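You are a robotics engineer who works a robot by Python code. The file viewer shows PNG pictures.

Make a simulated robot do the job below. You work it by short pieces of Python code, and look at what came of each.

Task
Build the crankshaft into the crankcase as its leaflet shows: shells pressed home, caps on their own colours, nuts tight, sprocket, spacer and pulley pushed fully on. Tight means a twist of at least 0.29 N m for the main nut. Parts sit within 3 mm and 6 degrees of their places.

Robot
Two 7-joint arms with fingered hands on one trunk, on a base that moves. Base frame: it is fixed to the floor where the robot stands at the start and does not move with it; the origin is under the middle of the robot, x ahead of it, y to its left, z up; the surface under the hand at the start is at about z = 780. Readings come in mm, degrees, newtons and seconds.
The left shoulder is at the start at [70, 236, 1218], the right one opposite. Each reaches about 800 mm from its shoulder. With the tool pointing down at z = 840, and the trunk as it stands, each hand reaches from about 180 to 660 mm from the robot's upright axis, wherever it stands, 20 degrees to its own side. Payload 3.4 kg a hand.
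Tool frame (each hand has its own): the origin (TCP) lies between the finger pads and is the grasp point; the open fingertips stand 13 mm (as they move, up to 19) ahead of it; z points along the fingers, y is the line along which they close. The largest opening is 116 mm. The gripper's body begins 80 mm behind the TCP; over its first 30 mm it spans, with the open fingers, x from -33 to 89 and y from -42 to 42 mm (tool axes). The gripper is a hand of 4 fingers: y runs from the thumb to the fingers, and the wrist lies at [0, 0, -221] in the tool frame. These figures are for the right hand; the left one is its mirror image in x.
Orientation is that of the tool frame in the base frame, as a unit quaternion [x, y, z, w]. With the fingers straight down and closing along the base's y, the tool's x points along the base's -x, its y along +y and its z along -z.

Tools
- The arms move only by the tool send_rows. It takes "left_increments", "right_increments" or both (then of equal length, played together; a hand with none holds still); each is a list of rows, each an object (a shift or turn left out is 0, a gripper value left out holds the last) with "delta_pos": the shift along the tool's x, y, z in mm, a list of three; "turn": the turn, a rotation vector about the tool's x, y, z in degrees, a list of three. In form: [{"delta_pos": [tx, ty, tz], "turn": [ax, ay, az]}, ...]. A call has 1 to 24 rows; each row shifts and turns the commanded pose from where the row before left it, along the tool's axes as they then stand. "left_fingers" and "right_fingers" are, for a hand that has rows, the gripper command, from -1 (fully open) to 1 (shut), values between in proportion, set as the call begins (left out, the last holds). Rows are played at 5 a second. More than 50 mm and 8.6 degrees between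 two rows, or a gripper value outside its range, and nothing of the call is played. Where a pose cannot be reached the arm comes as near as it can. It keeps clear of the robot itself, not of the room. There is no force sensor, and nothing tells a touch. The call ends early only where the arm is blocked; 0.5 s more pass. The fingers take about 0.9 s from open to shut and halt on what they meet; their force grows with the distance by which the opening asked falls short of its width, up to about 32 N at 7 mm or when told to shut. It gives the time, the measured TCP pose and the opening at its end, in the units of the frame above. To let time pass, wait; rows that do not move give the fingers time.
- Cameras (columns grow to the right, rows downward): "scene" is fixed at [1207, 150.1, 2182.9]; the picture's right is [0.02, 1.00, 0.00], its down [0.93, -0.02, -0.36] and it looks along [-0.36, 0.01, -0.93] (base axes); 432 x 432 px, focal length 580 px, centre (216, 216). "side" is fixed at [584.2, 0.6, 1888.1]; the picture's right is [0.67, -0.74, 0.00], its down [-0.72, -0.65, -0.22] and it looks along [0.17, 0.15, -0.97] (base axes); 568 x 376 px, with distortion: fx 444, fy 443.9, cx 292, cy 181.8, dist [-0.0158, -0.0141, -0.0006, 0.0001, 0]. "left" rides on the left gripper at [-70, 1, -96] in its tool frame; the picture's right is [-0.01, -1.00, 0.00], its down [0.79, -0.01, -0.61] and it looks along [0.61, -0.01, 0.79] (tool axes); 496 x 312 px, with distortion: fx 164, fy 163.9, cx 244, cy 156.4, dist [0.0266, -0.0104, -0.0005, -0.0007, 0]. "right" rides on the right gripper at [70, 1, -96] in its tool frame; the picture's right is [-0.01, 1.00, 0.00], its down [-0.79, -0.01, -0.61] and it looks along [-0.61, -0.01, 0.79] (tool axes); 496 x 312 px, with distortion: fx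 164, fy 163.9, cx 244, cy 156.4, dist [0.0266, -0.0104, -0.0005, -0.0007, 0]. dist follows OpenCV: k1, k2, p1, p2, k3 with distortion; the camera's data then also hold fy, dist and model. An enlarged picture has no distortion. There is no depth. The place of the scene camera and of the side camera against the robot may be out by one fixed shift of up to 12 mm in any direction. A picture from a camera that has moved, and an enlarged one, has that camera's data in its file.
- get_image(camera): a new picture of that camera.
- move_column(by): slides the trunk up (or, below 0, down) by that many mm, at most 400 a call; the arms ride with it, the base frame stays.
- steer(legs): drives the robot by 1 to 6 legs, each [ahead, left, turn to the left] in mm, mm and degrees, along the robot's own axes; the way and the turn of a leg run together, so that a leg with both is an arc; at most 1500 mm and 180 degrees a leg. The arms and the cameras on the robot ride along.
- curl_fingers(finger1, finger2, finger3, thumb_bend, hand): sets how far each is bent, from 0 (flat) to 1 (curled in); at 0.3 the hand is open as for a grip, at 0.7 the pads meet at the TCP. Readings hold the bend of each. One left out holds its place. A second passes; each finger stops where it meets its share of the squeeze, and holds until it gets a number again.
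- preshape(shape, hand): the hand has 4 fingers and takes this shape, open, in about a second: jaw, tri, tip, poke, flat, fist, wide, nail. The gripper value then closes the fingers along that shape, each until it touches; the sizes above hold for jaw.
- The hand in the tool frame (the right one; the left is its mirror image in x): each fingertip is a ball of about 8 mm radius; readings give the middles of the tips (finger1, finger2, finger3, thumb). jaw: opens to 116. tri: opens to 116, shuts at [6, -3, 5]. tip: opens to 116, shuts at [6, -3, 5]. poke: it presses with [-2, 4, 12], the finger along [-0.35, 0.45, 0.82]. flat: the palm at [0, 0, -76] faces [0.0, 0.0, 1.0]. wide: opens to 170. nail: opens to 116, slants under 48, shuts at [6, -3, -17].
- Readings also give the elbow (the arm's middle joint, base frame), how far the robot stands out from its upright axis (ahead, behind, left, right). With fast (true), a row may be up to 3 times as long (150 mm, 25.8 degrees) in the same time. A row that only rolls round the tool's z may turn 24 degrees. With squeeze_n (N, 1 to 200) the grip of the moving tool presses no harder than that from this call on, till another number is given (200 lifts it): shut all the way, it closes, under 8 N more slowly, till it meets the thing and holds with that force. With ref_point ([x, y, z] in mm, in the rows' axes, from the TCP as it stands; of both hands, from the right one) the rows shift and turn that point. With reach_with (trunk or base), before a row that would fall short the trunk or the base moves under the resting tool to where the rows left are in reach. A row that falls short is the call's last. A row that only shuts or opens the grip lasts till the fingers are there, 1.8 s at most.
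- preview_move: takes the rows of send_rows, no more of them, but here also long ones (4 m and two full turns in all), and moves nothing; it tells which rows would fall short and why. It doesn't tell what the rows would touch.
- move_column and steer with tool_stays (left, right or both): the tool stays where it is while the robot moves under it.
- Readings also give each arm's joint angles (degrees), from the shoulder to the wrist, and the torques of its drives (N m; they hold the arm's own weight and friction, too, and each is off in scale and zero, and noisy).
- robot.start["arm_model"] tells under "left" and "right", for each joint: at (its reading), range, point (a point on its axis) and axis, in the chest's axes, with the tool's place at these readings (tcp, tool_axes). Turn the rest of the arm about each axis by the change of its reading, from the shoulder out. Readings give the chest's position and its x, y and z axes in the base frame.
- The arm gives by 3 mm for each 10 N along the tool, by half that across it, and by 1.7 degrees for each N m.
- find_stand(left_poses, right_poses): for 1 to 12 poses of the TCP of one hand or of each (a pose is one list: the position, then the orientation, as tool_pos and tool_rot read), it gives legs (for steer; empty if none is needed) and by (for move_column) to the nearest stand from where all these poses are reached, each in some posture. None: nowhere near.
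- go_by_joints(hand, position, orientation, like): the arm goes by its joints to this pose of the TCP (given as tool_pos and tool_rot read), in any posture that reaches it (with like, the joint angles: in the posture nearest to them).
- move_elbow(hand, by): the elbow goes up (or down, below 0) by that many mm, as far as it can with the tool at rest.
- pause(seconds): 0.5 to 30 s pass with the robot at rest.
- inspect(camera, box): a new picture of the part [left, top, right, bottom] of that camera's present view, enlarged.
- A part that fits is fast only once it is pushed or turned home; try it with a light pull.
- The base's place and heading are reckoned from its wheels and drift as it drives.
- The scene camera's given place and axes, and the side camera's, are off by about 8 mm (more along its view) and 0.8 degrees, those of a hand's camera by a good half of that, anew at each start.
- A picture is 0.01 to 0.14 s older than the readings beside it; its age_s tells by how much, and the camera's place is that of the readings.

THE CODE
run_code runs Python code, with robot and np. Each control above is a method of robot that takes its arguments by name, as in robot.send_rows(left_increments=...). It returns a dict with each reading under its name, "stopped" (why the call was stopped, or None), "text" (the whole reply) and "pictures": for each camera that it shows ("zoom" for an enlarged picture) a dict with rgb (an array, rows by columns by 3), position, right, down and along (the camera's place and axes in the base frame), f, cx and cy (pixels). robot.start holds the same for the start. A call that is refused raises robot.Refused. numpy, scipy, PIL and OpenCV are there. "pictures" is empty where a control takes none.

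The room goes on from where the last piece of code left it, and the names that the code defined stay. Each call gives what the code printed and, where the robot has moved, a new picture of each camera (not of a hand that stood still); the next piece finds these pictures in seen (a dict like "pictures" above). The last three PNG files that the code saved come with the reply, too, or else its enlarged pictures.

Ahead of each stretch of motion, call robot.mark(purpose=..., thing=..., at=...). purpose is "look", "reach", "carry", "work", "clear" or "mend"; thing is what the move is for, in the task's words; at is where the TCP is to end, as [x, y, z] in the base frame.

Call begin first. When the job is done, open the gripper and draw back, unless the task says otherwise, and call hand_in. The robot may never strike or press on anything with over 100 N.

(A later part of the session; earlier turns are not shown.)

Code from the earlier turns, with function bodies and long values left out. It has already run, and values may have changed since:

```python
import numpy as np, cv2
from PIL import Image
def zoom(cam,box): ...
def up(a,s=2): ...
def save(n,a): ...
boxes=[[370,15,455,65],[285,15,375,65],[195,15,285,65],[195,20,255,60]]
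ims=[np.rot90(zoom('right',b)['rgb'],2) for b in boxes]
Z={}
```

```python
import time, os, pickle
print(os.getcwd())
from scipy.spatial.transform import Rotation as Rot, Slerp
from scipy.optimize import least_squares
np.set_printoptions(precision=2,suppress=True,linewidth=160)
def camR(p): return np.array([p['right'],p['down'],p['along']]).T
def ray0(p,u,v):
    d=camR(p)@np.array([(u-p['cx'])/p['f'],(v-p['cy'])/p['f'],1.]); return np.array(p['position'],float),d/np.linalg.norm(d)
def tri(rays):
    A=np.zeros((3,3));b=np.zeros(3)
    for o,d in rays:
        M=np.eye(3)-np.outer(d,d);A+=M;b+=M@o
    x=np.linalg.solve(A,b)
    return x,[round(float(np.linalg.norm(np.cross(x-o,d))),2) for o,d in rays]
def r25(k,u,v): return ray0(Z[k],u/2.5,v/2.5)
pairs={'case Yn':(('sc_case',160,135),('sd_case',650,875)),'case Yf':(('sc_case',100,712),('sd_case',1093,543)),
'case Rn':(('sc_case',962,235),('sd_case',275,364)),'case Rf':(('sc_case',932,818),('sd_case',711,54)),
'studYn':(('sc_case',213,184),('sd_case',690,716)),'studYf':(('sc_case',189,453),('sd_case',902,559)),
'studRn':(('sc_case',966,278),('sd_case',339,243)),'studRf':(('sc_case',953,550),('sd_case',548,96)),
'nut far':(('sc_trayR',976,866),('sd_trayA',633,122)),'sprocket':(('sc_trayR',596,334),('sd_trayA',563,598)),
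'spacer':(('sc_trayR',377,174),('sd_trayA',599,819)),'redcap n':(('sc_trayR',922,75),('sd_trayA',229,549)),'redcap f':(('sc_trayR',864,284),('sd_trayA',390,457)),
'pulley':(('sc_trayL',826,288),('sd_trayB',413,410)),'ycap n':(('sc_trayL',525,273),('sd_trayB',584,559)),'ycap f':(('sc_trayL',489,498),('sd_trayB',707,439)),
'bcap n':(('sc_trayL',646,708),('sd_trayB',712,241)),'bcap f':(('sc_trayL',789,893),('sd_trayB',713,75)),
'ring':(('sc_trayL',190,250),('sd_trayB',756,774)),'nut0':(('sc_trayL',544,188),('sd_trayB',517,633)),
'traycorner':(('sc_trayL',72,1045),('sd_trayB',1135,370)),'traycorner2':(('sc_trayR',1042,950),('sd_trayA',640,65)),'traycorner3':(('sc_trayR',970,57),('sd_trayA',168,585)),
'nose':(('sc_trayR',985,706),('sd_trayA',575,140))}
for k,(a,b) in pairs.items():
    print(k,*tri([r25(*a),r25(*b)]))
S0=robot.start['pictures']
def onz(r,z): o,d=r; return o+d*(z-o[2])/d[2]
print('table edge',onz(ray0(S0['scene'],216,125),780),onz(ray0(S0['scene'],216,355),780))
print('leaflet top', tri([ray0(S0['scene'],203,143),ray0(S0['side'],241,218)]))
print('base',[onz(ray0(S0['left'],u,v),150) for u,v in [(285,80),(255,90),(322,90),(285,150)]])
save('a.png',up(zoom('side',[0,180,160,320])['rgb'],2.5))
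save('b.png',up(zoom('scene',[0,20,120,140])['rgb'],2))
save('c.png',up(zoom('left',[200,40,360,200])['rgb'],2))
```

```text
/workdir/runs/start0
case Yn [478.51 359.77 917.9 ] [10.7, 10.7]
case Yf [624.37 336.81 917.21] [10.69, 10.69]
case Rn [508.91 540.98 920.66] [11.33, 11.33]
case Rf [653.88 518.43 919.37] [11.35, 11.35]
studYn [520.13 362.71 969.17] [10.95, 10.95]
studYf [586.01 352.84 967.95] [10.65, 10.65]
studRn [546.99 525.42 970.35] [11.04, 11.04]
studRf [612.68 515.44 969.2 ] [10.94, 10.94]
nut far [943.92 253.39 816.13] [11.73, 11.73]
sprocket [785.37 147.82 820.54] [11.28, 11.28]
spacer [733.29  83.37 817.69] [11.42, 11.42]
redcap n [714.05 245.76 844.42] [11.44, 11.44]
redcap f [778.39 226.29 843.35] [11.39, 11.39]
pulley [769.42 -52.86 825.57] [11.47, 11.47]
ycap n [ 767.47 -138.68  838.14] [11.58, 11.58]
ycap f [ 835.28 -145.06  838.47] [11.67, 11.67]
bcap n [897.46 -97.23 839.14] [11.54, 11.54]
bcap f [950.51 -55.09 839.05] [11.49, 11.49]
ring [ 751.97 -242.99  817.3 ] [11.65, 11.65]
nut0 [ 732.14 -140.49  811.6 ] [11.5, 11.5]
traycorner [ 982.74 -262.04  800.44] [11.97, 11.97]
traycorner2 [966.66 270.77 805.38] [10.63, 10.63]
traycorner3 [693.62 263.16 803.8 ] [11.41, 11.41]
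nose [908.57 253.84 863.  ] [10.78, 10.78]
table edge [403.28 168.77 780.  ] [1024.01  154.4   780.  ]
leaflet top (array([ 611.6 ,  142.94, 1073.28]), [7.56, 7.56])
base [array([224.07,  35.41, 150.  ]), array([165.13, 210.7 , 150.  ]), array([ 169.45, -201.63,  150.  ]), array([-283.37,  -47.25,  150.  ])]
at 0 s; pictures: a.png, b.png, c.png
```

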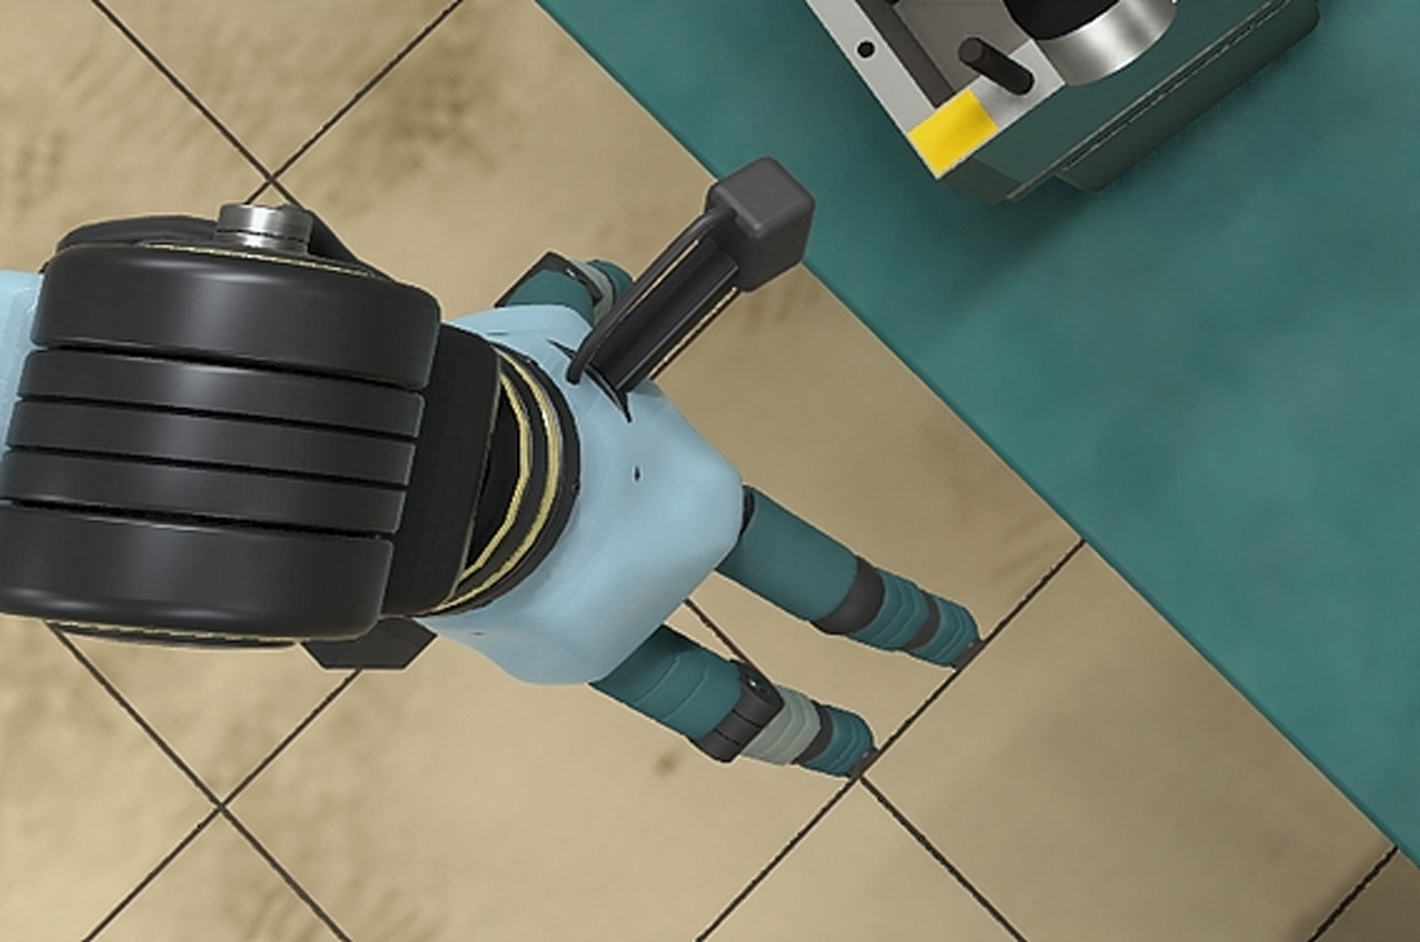

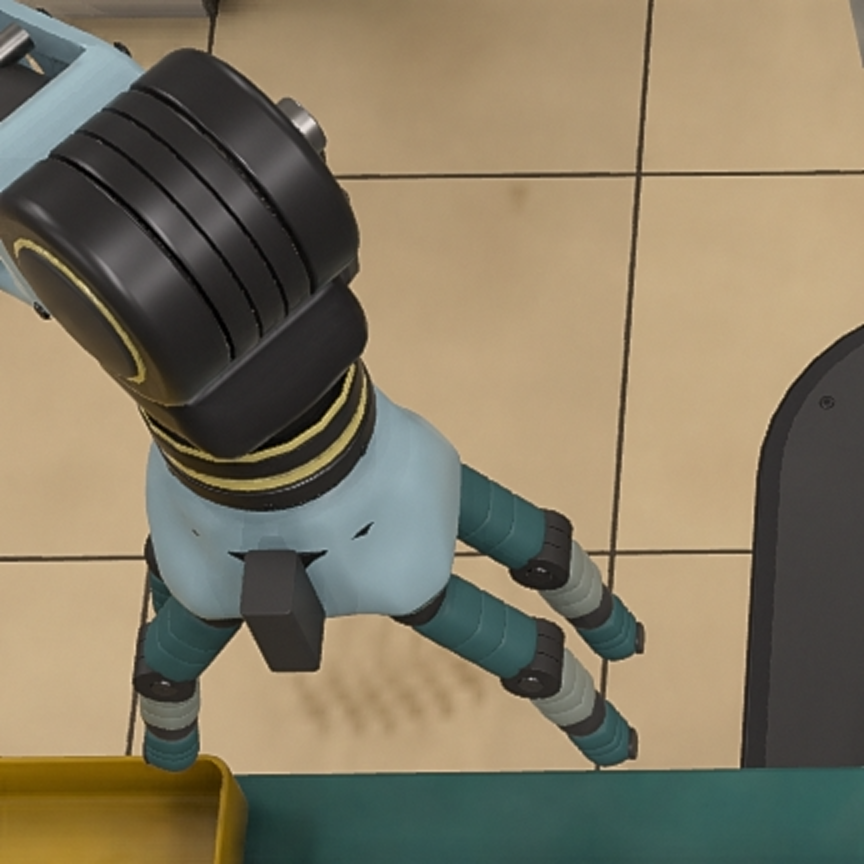

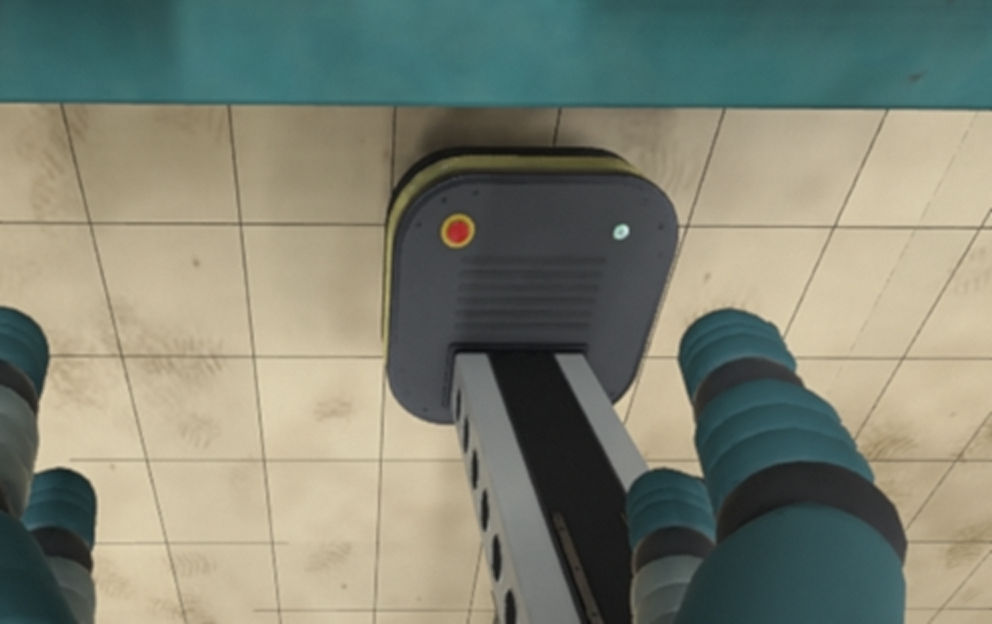

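```python
BASE={'scene':(580.3,216,216,432,432),'side':(444.,292,181.8,568,376),'left':(164.,244,156.4,496,312),'right':(164.,244,156.4,496,312)}
def mosaic(cam,box,s=6):
    f,cx,cy,W,H=BASE[cam]
    l,t,r,b=box
    w=int(W/s);h=int(H/s)
    out=np.zeros((int((b-t)*s),int((r-l)*s),3),np.float32);wt=np.zeros(out.shape[:2],np.float32)
    F=f*s;CX=(cx-l)*s;CY=(cy-t)*s
    nx=max(1,int(np.ceil((r-l-6)/(w-6))));ny=max(1,int(np.ceil((b-t-6)/(h-6))))
    for x in np.linspace(l-1,r-w+1,nx):
        for y in np.linspace(t-1,b-h+1,ny):
            x0=int(np.clip(round(x),0,W-w));y0=int(np.clip(round(y),0,H-h))
            z=zoom(cam,[x0,y0,x0+w,y0+h])
            k=F/z['f']
            M=np.array([[k,0,CX-k*z['cx']],[0,k,CY-k*z['cy']]])
            hh,ww=z['rgb'].shape[:2]
            m=np.minimum.outer(np.minimum(np.arange(hh),np.arange(hh)[::-1]),np.minimum(np.arange(ww),np.arange(ww)[::-1])).clip(0,20).astype(np.float32)
            a=cv2.warpAffine(z['rgb'].astype(np.float32),M,out.shape[1::-1],flags=cv2.INTER_CUBIC,borderMode=cv2.BORDER_REPLICATE)
            mm=cv2.warpAffine(m,M,out.shape[1::-1])
            out+=a*mm[...,None];wt+=mm
    p=dict(z);p['rgb']=(out/np.maximum(wt,1e-6)[...,None]).clip(0,255).astype(np.uint8);p['f']=F;p['cx']=CX;p['cy']=CY;p['cam']=cam
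    return p
t=time.time()
M0={'sc_tray':mosaic('scene',[20,210,270,350]),'sc_case':mosaic('scene',[272,112,378,212]),'sd_tray':mosaic('side',[230,90,485,328]),'sd_case':mosaic('side',[80,98,205,220])}
print(time.time()-t,{k:v['rgb'].shape for k,v in M0.items()})
save('a.png',M0['sc_tray']['rgb']);save('b.png',M0['sd_tray']['rgb'])
q=[0,1,0,0]
for P in [(800,0,810),(950,0,810),(1050,0,810),(1150,0,810),(950,400,810),(1100,400,810)]:
    try:
        r=robot.find_stand(right_poses=[list(P)+q]); print(P,r['text'])
    except Exception as e: print(P,e)
```

```text
23.324172019958496 {'sc_tray': (840, 1500, 3), 'sc_case': (600, 636, 3), 'sd_tray': (1428, 1530, 3), 'sd_case': (732, 750, 3)}
(800, 0, 810) legs: [[150.0, 0.0, 0.0], [0.0, 0.0, 60.0]]
by: 0.0
(950, 0, 810) legs: None
by: None
(1050, 0, 810) legs: None
by: None
(1150, 0, 810) legs: None
by: None
(950, 400, 810) legs: None
by: None
(1100, 400, 810) legs: None
by: None
at 0 s; pictures: scene, side, a.png, b.png
```

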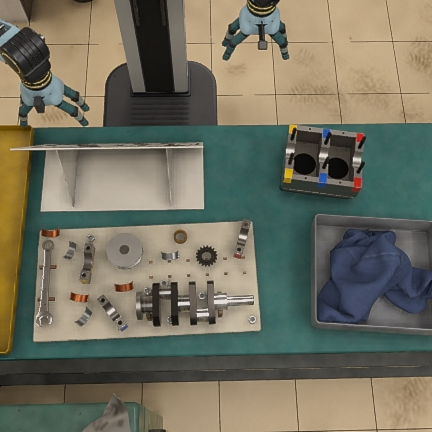

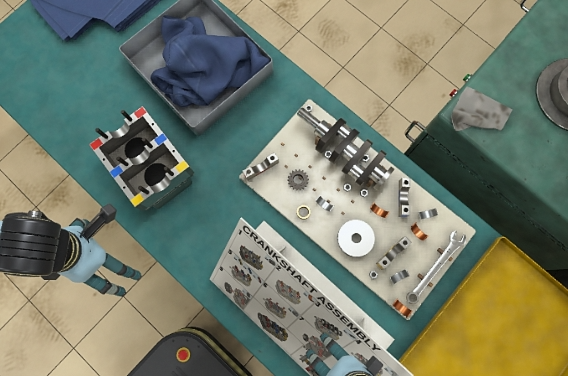

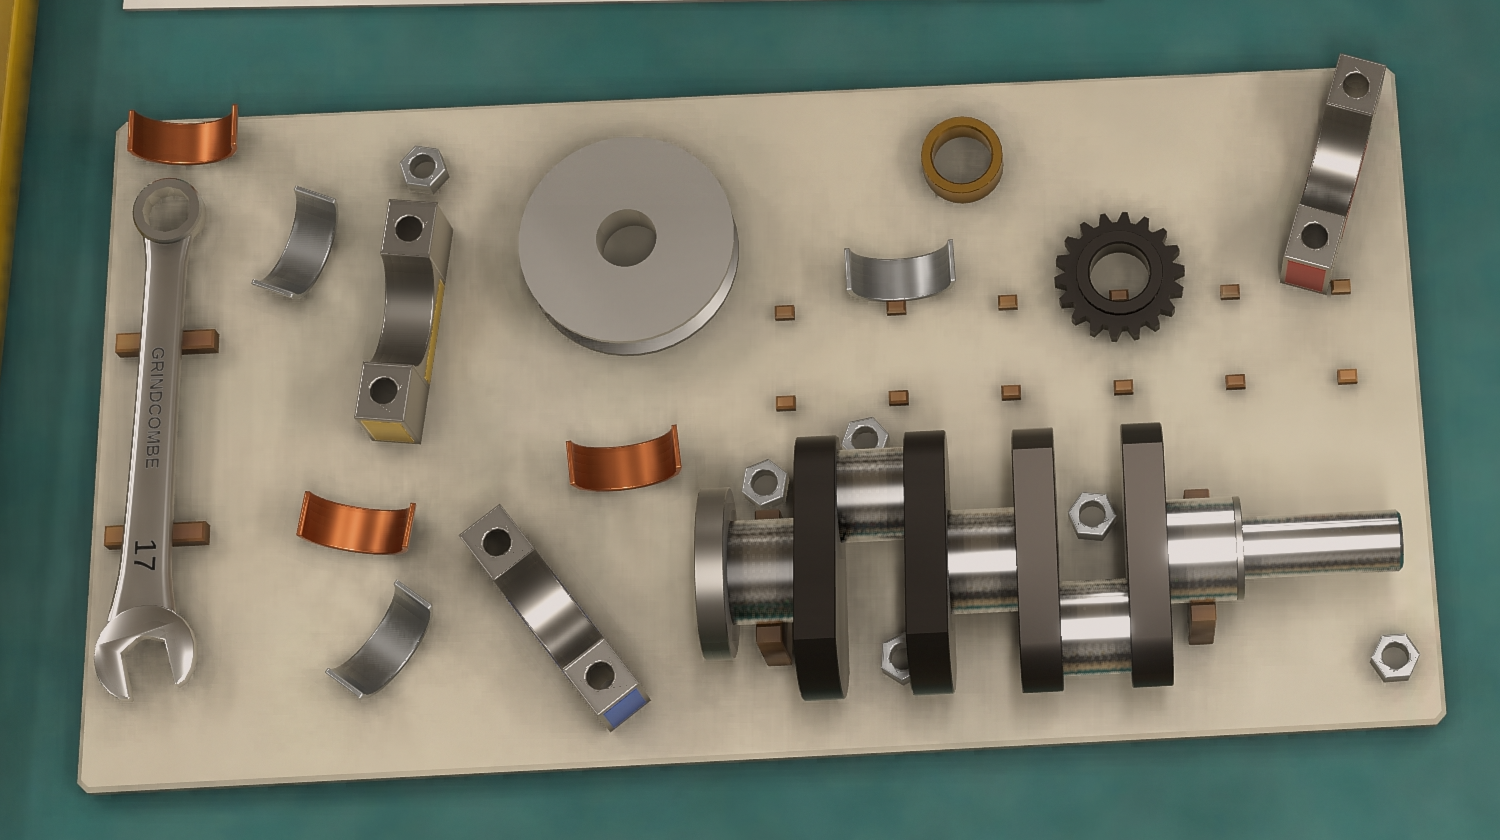

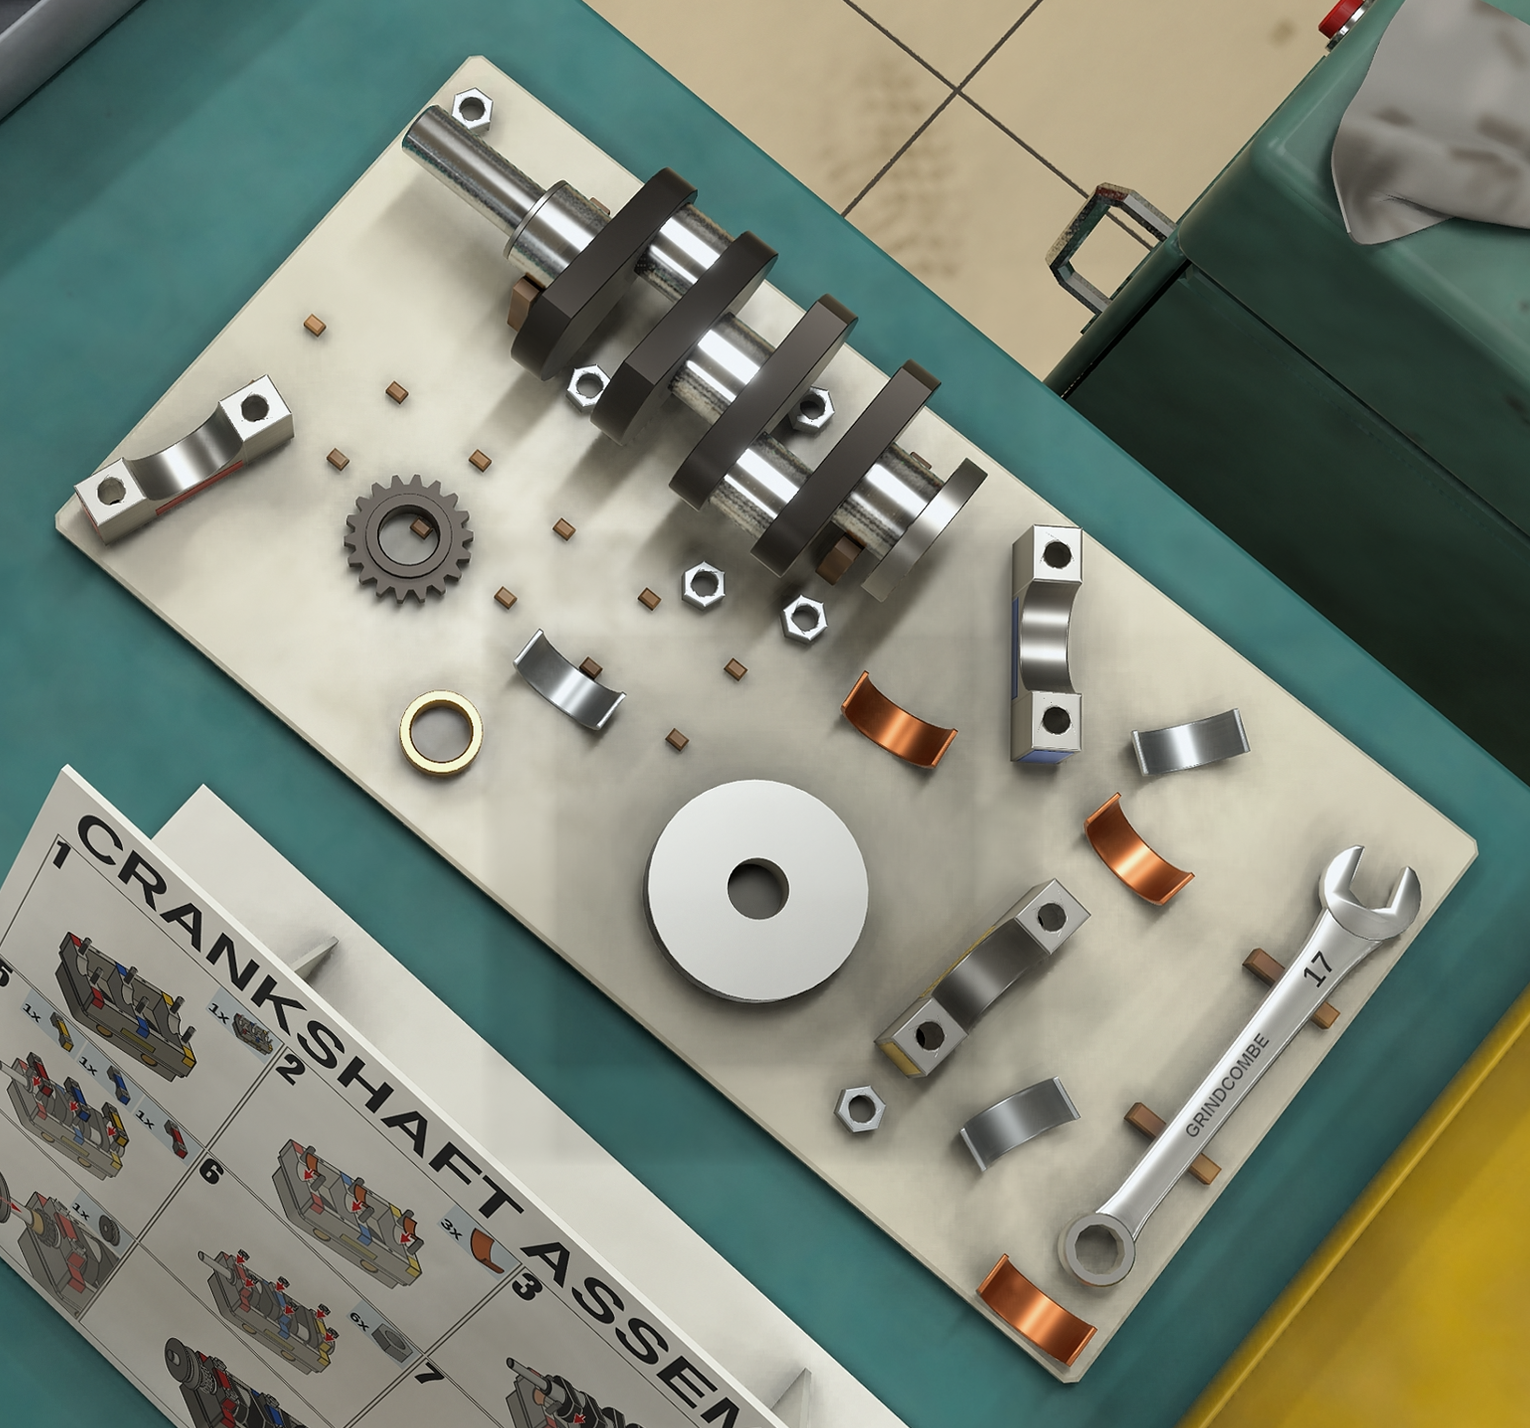

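```python
for h in ['left','right']:
  for P in [(750,0,810),(830,0,810),(860,0,810),(890,0,810),(920,0,810),(750,400,810),(860,400,810),(900,400,810),(860,-300,810)]:
    r=robot.find_stand(**{h+'_poses':[list(P)+q]}); print(h,P,r['legs'],r['by'])
save('a.png',up(zoom('scene',[0,300,432,432])['rgb'],2))
save('b.png',up(robot.get_image(camera='right')['pictures']['right']['rgb'],3))
save('c.png',up(robot.get_image(camera='left')['pictures']['left']['rgb'],3))
```

```text
left (750, 0, 810) [[150.0, 0.0, 0.0], [0.0, 0.0, -30.0]] -100.0
left (830, 0, 810) [[150.0, 0.0, 0.0], [0.0, 0.0, -60.0]] -100.0
left (860, 0, 810) [[150.0, -75.0, 0.0], [0.0, 0.0, -60.0]] -200.0
left (890, 0, 810) [[150.0, -75.0, 0.0], [0.0, 0.0, -60.0]] -200.0
left (920, 0, 810) [[150.0, -75.0, 0.0], [0.0, 0.0, -60.0]] -200.0
left (750, 400, 810) [[150.0, 75.0, 0.0], [0.0, 0.0, -30.0]] -100.0
left (860, 400, 810) [[150.0, 300.0, 0.0], [0.0, 0.0, -60.0]] -200.0
left (900, 400, 810) [[150.0, 300.0, 0.0], [0.0, 0.0, -60.0]] -200.0
left (860, -300, 810) [[150.0, -300.0, 0.0], [0.0, 0.0, -60.0]] -200.0
right (750, 0, 810) [[150.0, 0.0, 0.0], [0.0, 0.0, 30.0]] -100.0
right (830, 0, 810) [[150.0, 0.0, 0.0], [0.0, 0.0, 60.0]] -100.0
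right (860, 0, 810) [[150.0, 75.0, 0.0], [0.0, 0.0, 60.0]] -200.0
right (890, 0, 810) [[150.0, 75.0, 0.0], [0.0, 0.0, 60.0]] -200.0
right (920, 0, 810) [[150.0, 75.0, 0.0], [0.0, 0.0, 60.0]] -200.0
right (750, 400, 810) [[150.0, 375.0, 0.0], [0.0, 0.0, 30.0]] -200.0
right (860, 400, 810) [[150.0, 450.0, 0.0], [0.0, 0.0, 60.0]] -200.0
right (900, 400, 810) [[150.0, 375.0, 0.0], [0.0, 0.0, 60.0]] -200.0
right (860, -300, 810) [[150.0, -225.0, 0.0], [0.0, 0.0, 60.0]] -200.0
at 0 s; pictures: scene, side, a.png, b.png, c.png
```

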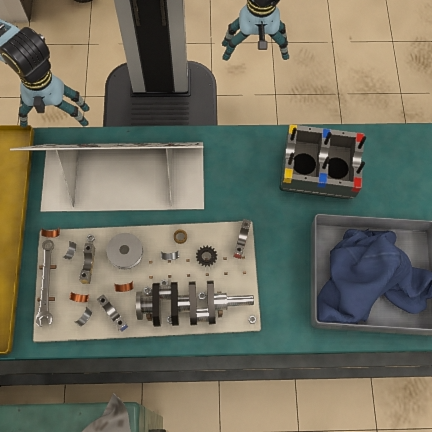

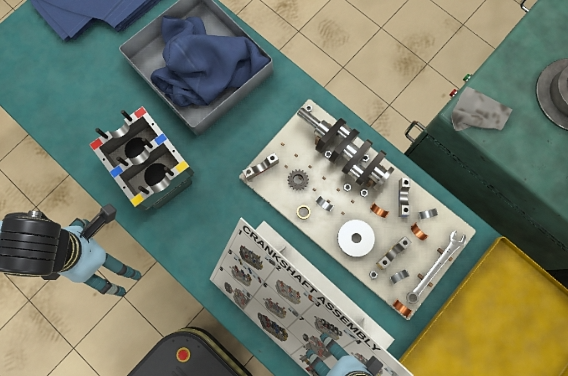

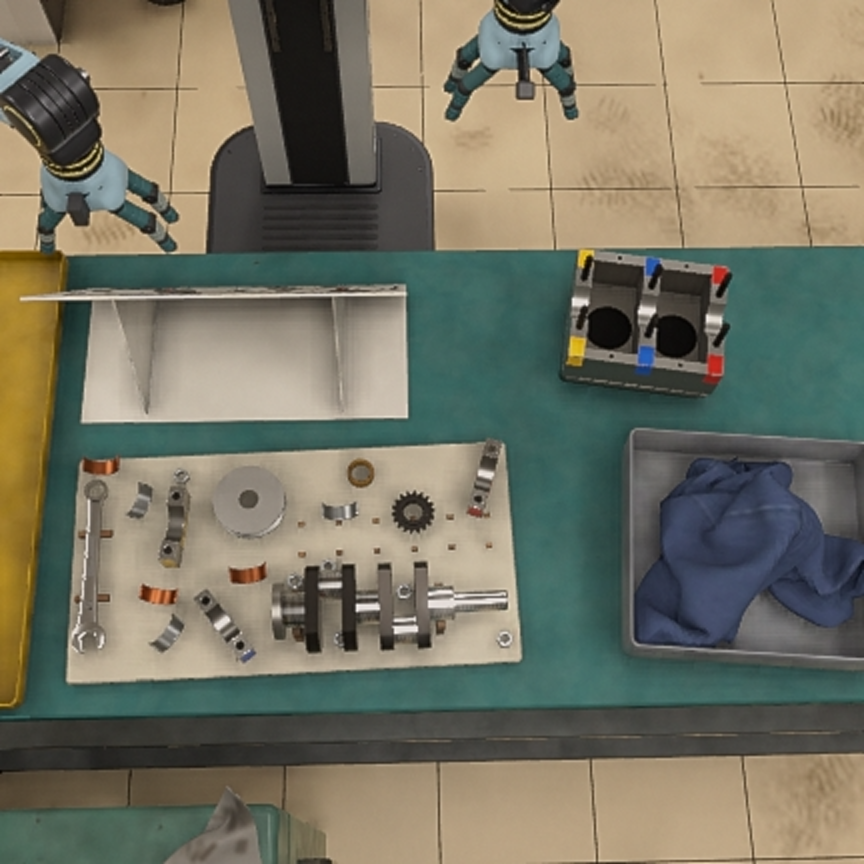

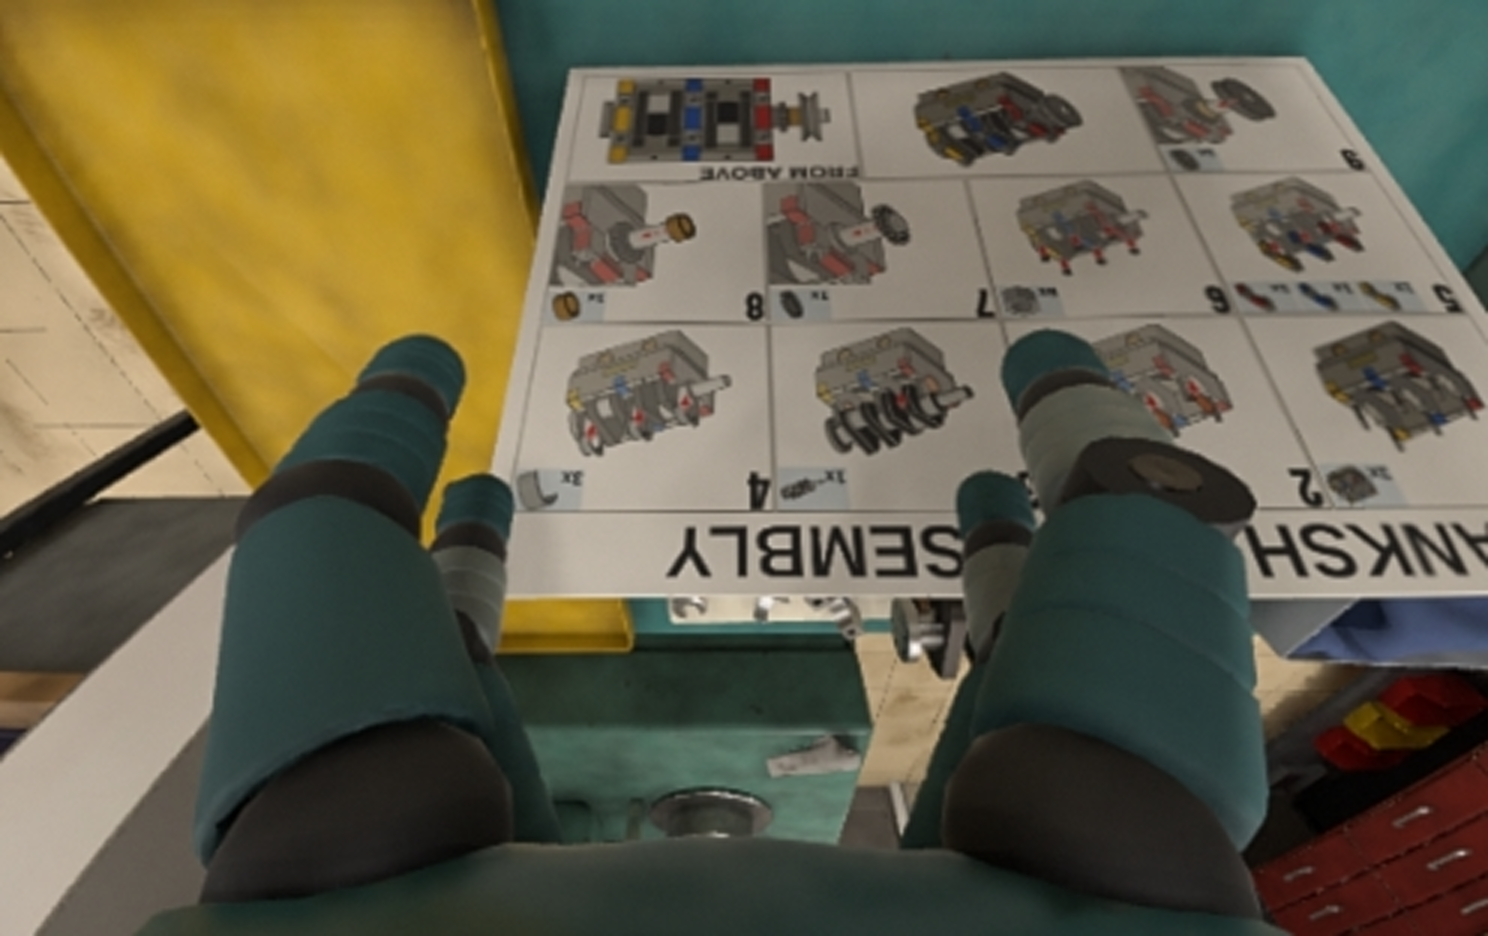

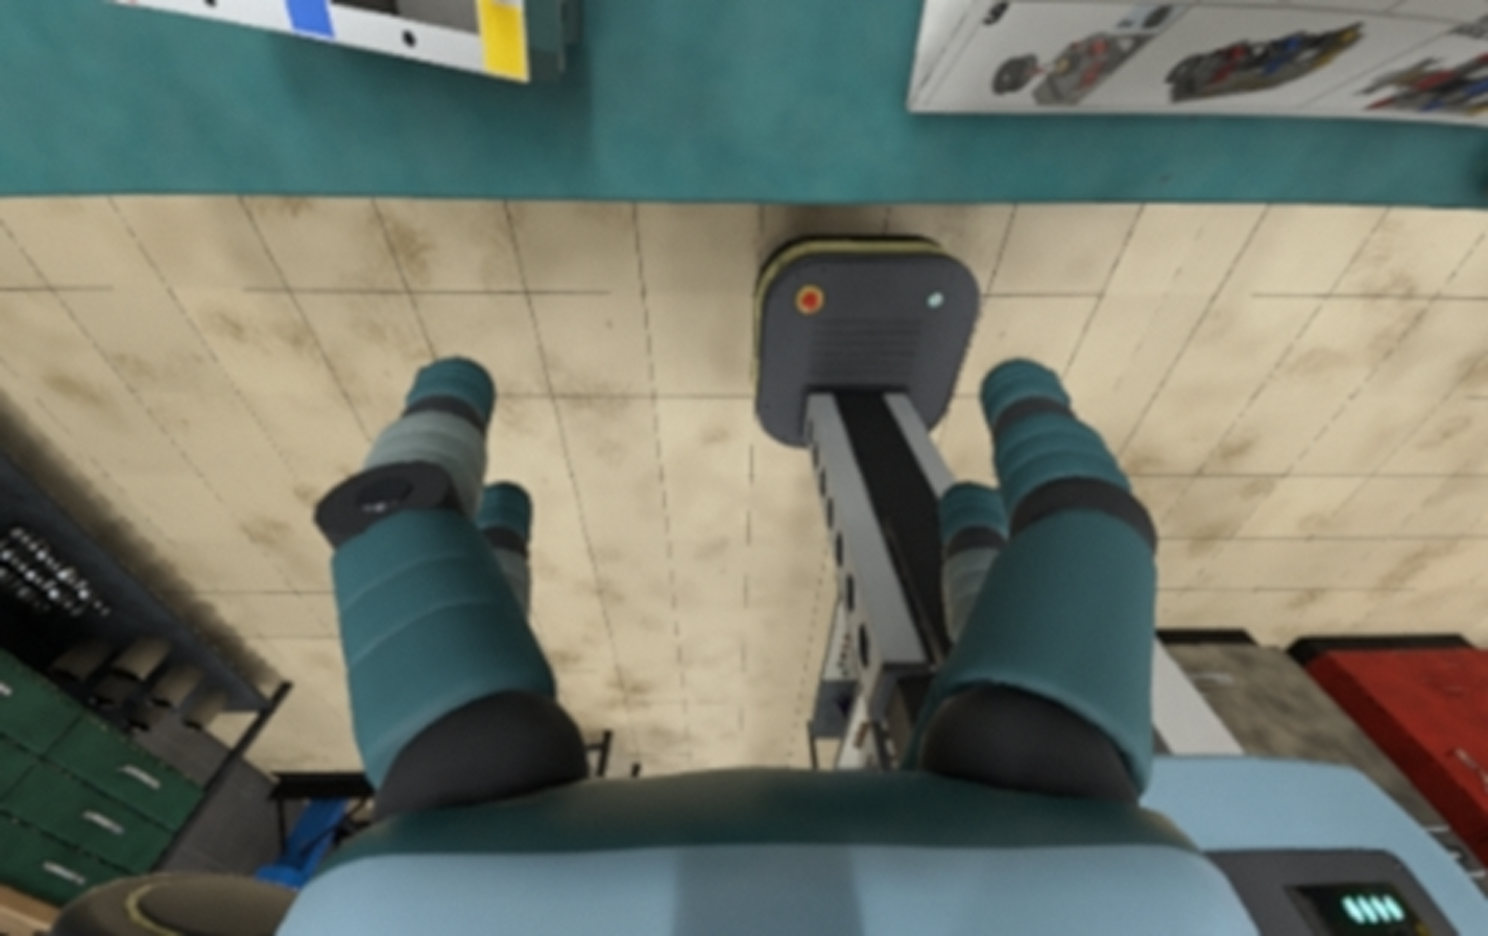

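```python
for P in [(-400,0,810),(-700,0,810),(-900,0,810),(-1100,0,810),(0,1000,810),(0,1200,810),(0,1400,810),(930,0,1100),(1000,0,1100),(1000,500,1100),(1000,-500,1100),(950,700,900)]:
    r=robot.find_stand(right_poses=[list(P)+q]); print(P,r['legs'],r['by'])
r=robot.preview_move(right_increments=[{'delta_pos':[-400,0,0]}]); print(r['text'])
r=robot.preview_move(left_increments=[{'delta_pos':[-400,0,0]}]); print(r['text'])
print([m for m in dir(robot) if not m.startswith('_')])
```

```text
(-400, 0, 810) [[-75.0, 75.0, 0.0]] 0.0
(-700, 0, 810) [[-375.0, 75.0, 0.0]] 0.0
(-900, 0, 810) [[-525.0, 150.0, 0.0]] -100.0
(-1100, 0, 810) [[-750.0, 225.0, 0.0]] 0.0
(0, 1000, 810) [[-225.0, 825.0, 0.0]] -100.0
(0, 1200, 810) [[-225.0, 1050.0, 0.0]] 0.0
(0, 1400, 810) [[-150.0, 1200.0, 0.0], [0.0, 0.0, 15.0]] 0.0
(930, 0, 1100) [[150.0, 75.0, 0.0], [0.0, 0.0, 60.0]] 100.0
(1000, 0, 1100) None None
(1000, 500, 1100) None None
(1000, -500, 1100) [[450.0, -900.0, 0.0], [0.0, 0.0, 90.0]] 0.0
(950, 700, 900) None None
right hand would fall short: row 1 (row 1: the arm is stretched; short by 279.0 mm and 0.0 degrees; no clear posture reaches the last pose from here; it does with the base 450.0 mm ahead and 0.0 to the left; with reach_with the robot looks for a place from which the rows are in reach)
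right fingertips at the last pose, as now bent (base frame): [[902.0, -100.0, 1059.0], [940.0, -100.0, 1059.0], [940.0, -232.0, 1059.0], [902.0, -232.0, 1059.0]]
left hand would fall short: row 1 (row 1: the arm is stretched; short by 143.0 mm and 0.0 degrees; no clear posture reaches the last pose from here; it does with the base 200.0 mm ahead and 0.0 to the left; with reach_with the robot looks for a place from which the rows are in reach)
left fingertips at the last pose, as now bent (base frame): [[800.0, 347.0, 1099.0], [762.0, 347.0, 1099.0], [762.0, 215.0, 1099.0], [800.0, 215.0, 1099.0]]
['Refused', 'start']
at 0 s; pictures: scene, side
```

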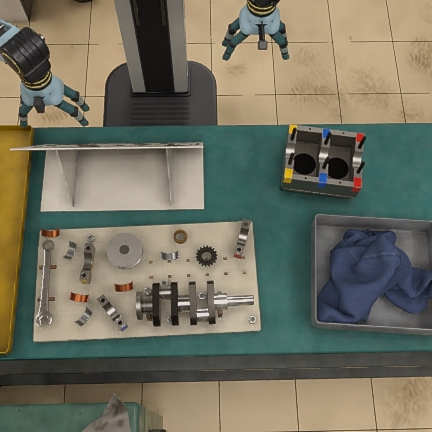

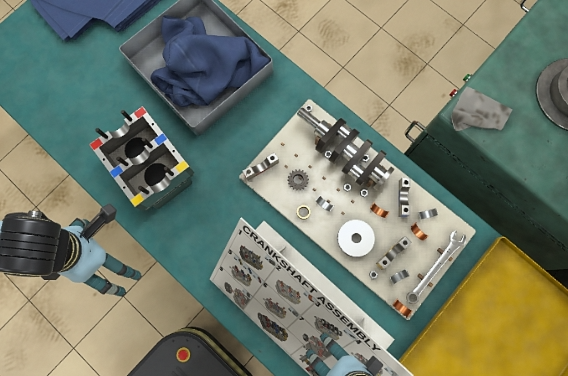

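```python
M0['sc_all']=mosaic('scene',[0,0,432,432],s=3)
M0['sd_all']=mosaic('side',[0,0,568,376],s=3)
save('a.png',M0['sc_all']['rgb']);save('b.png',M0['sd_all']['rgb'])
save('c.png',np.hstack([cv2.resize(M0['sc_case']['rgb'],None,fx=1,fy=1).copy(),M0['sd_case']['rgb'][:600]*0])[:, :636])
save('c.png',np.hstack([np.vstack([M0['sc_case']['rgb'],np.zeros((132,636,3),np.uint8)]),M0['sd_case']['rgb']]))
```

```text
at 0 s; pictures: a.png, b.png, c.png
```

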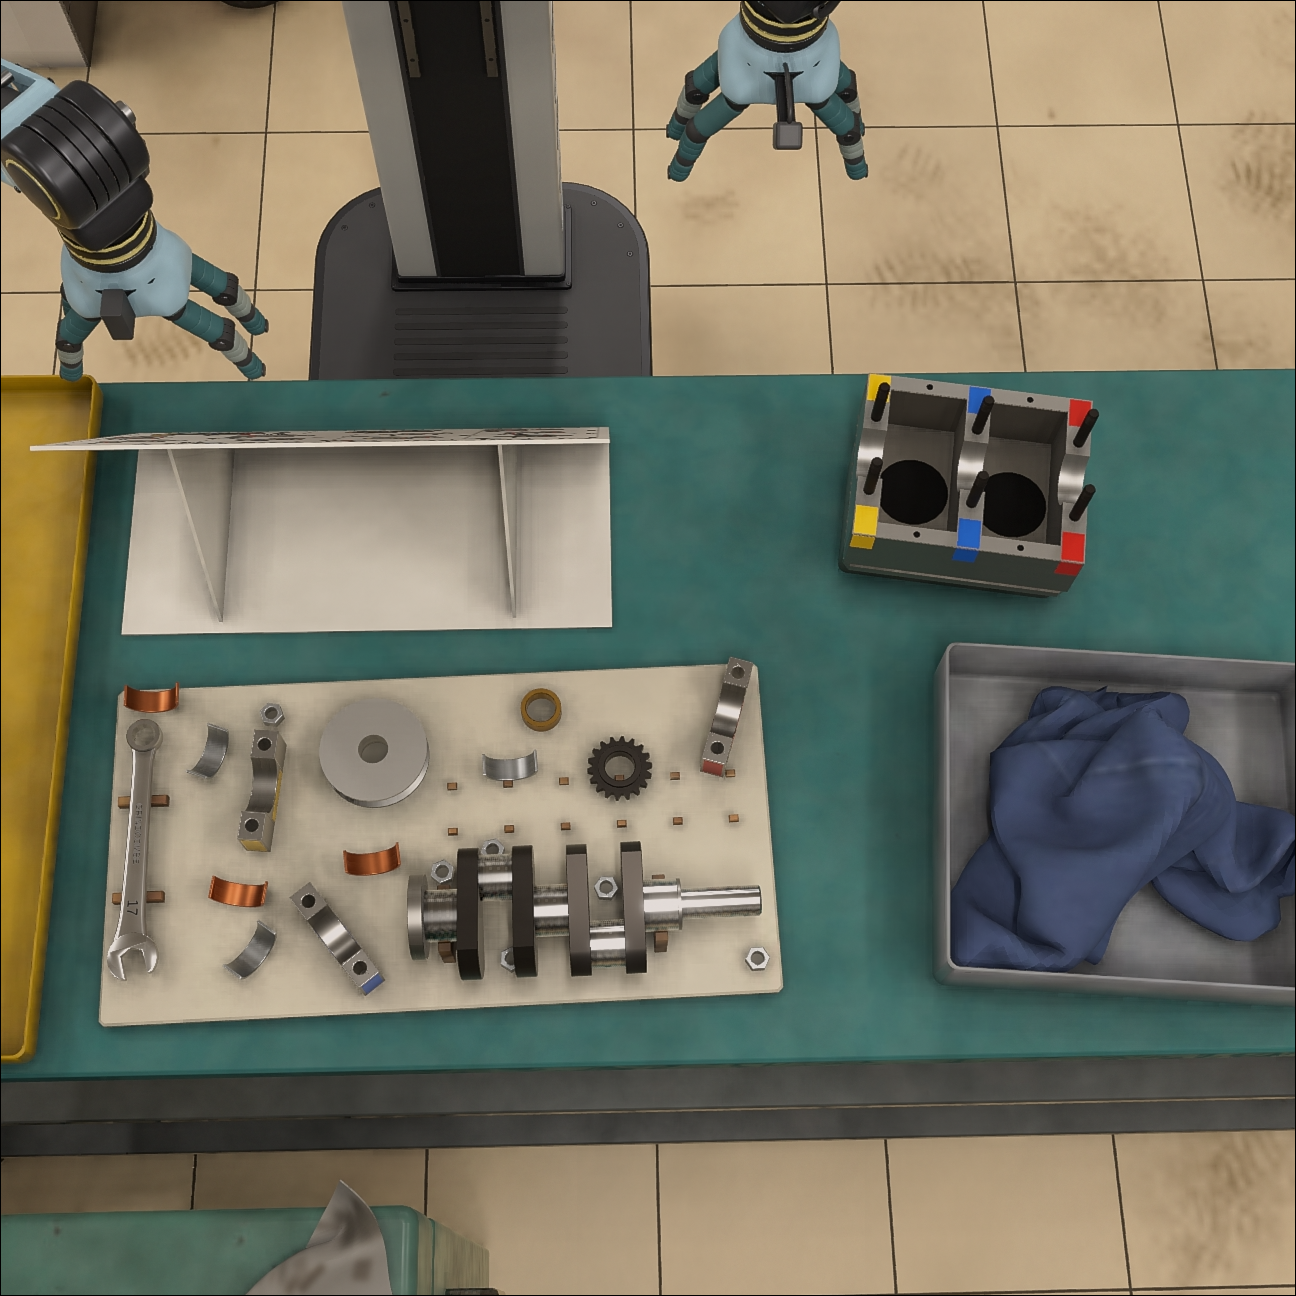

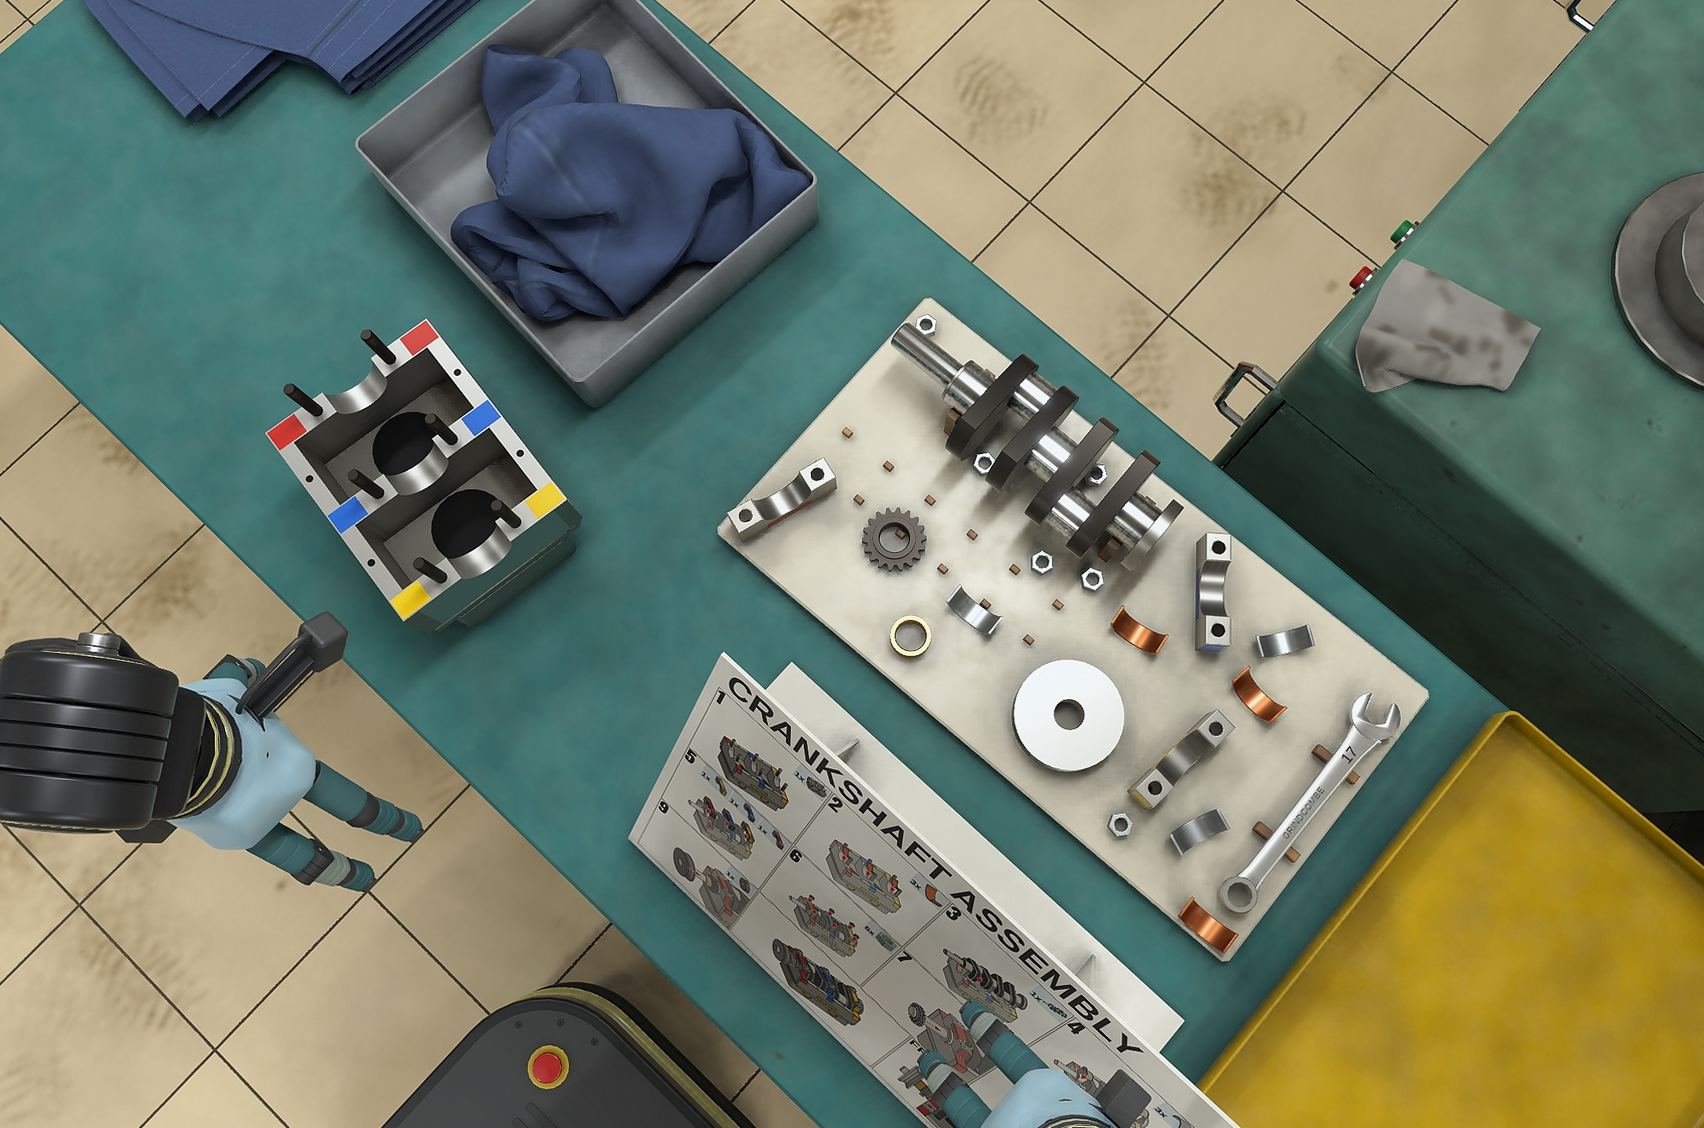

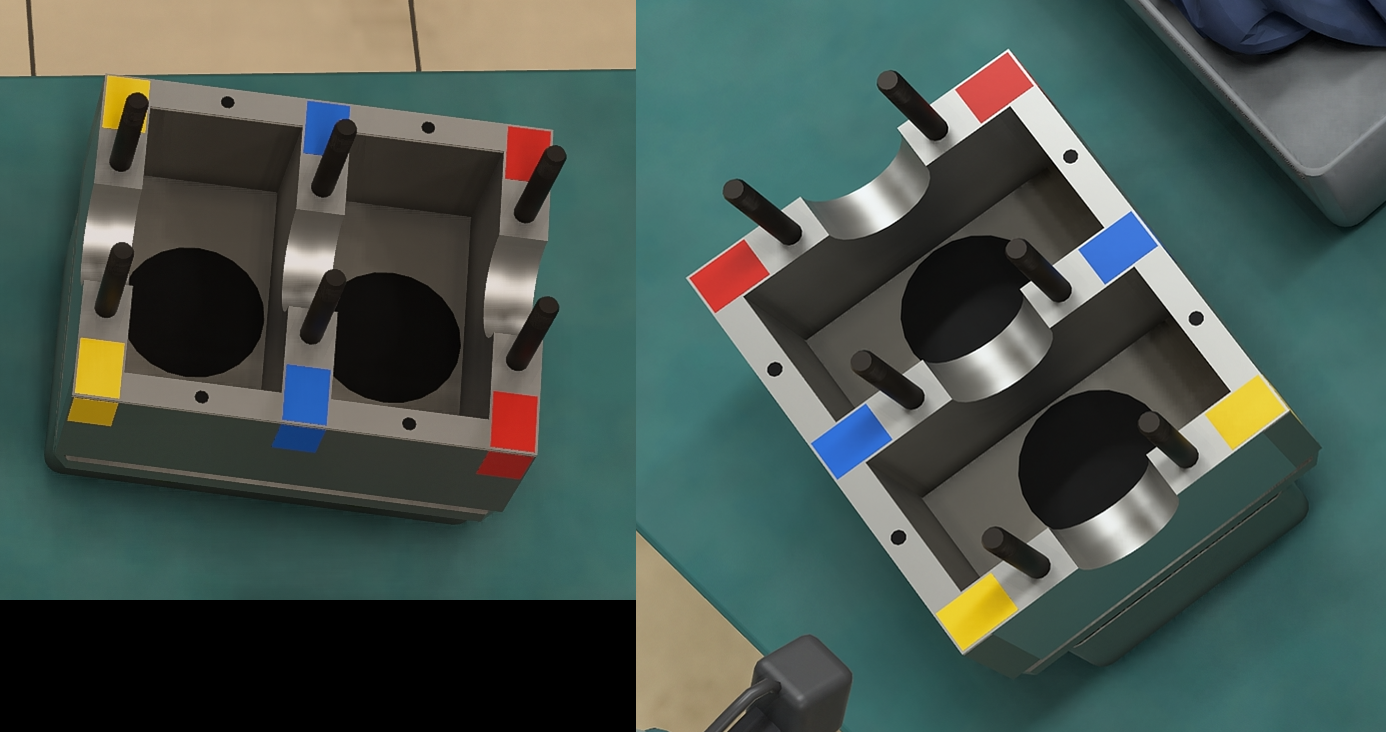

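```python
M0['L_all']=mosaic('left',[20,0,496,200],s=3.5)
M0['R_all']=mosaic('right',[80,0,496,230],s=4)
save('a.png',M0['L_all']['rgb']);save('b.png',M0['R_all']['rgb'])
```

```text
at 0 s; pictures: a.png, b.png
```

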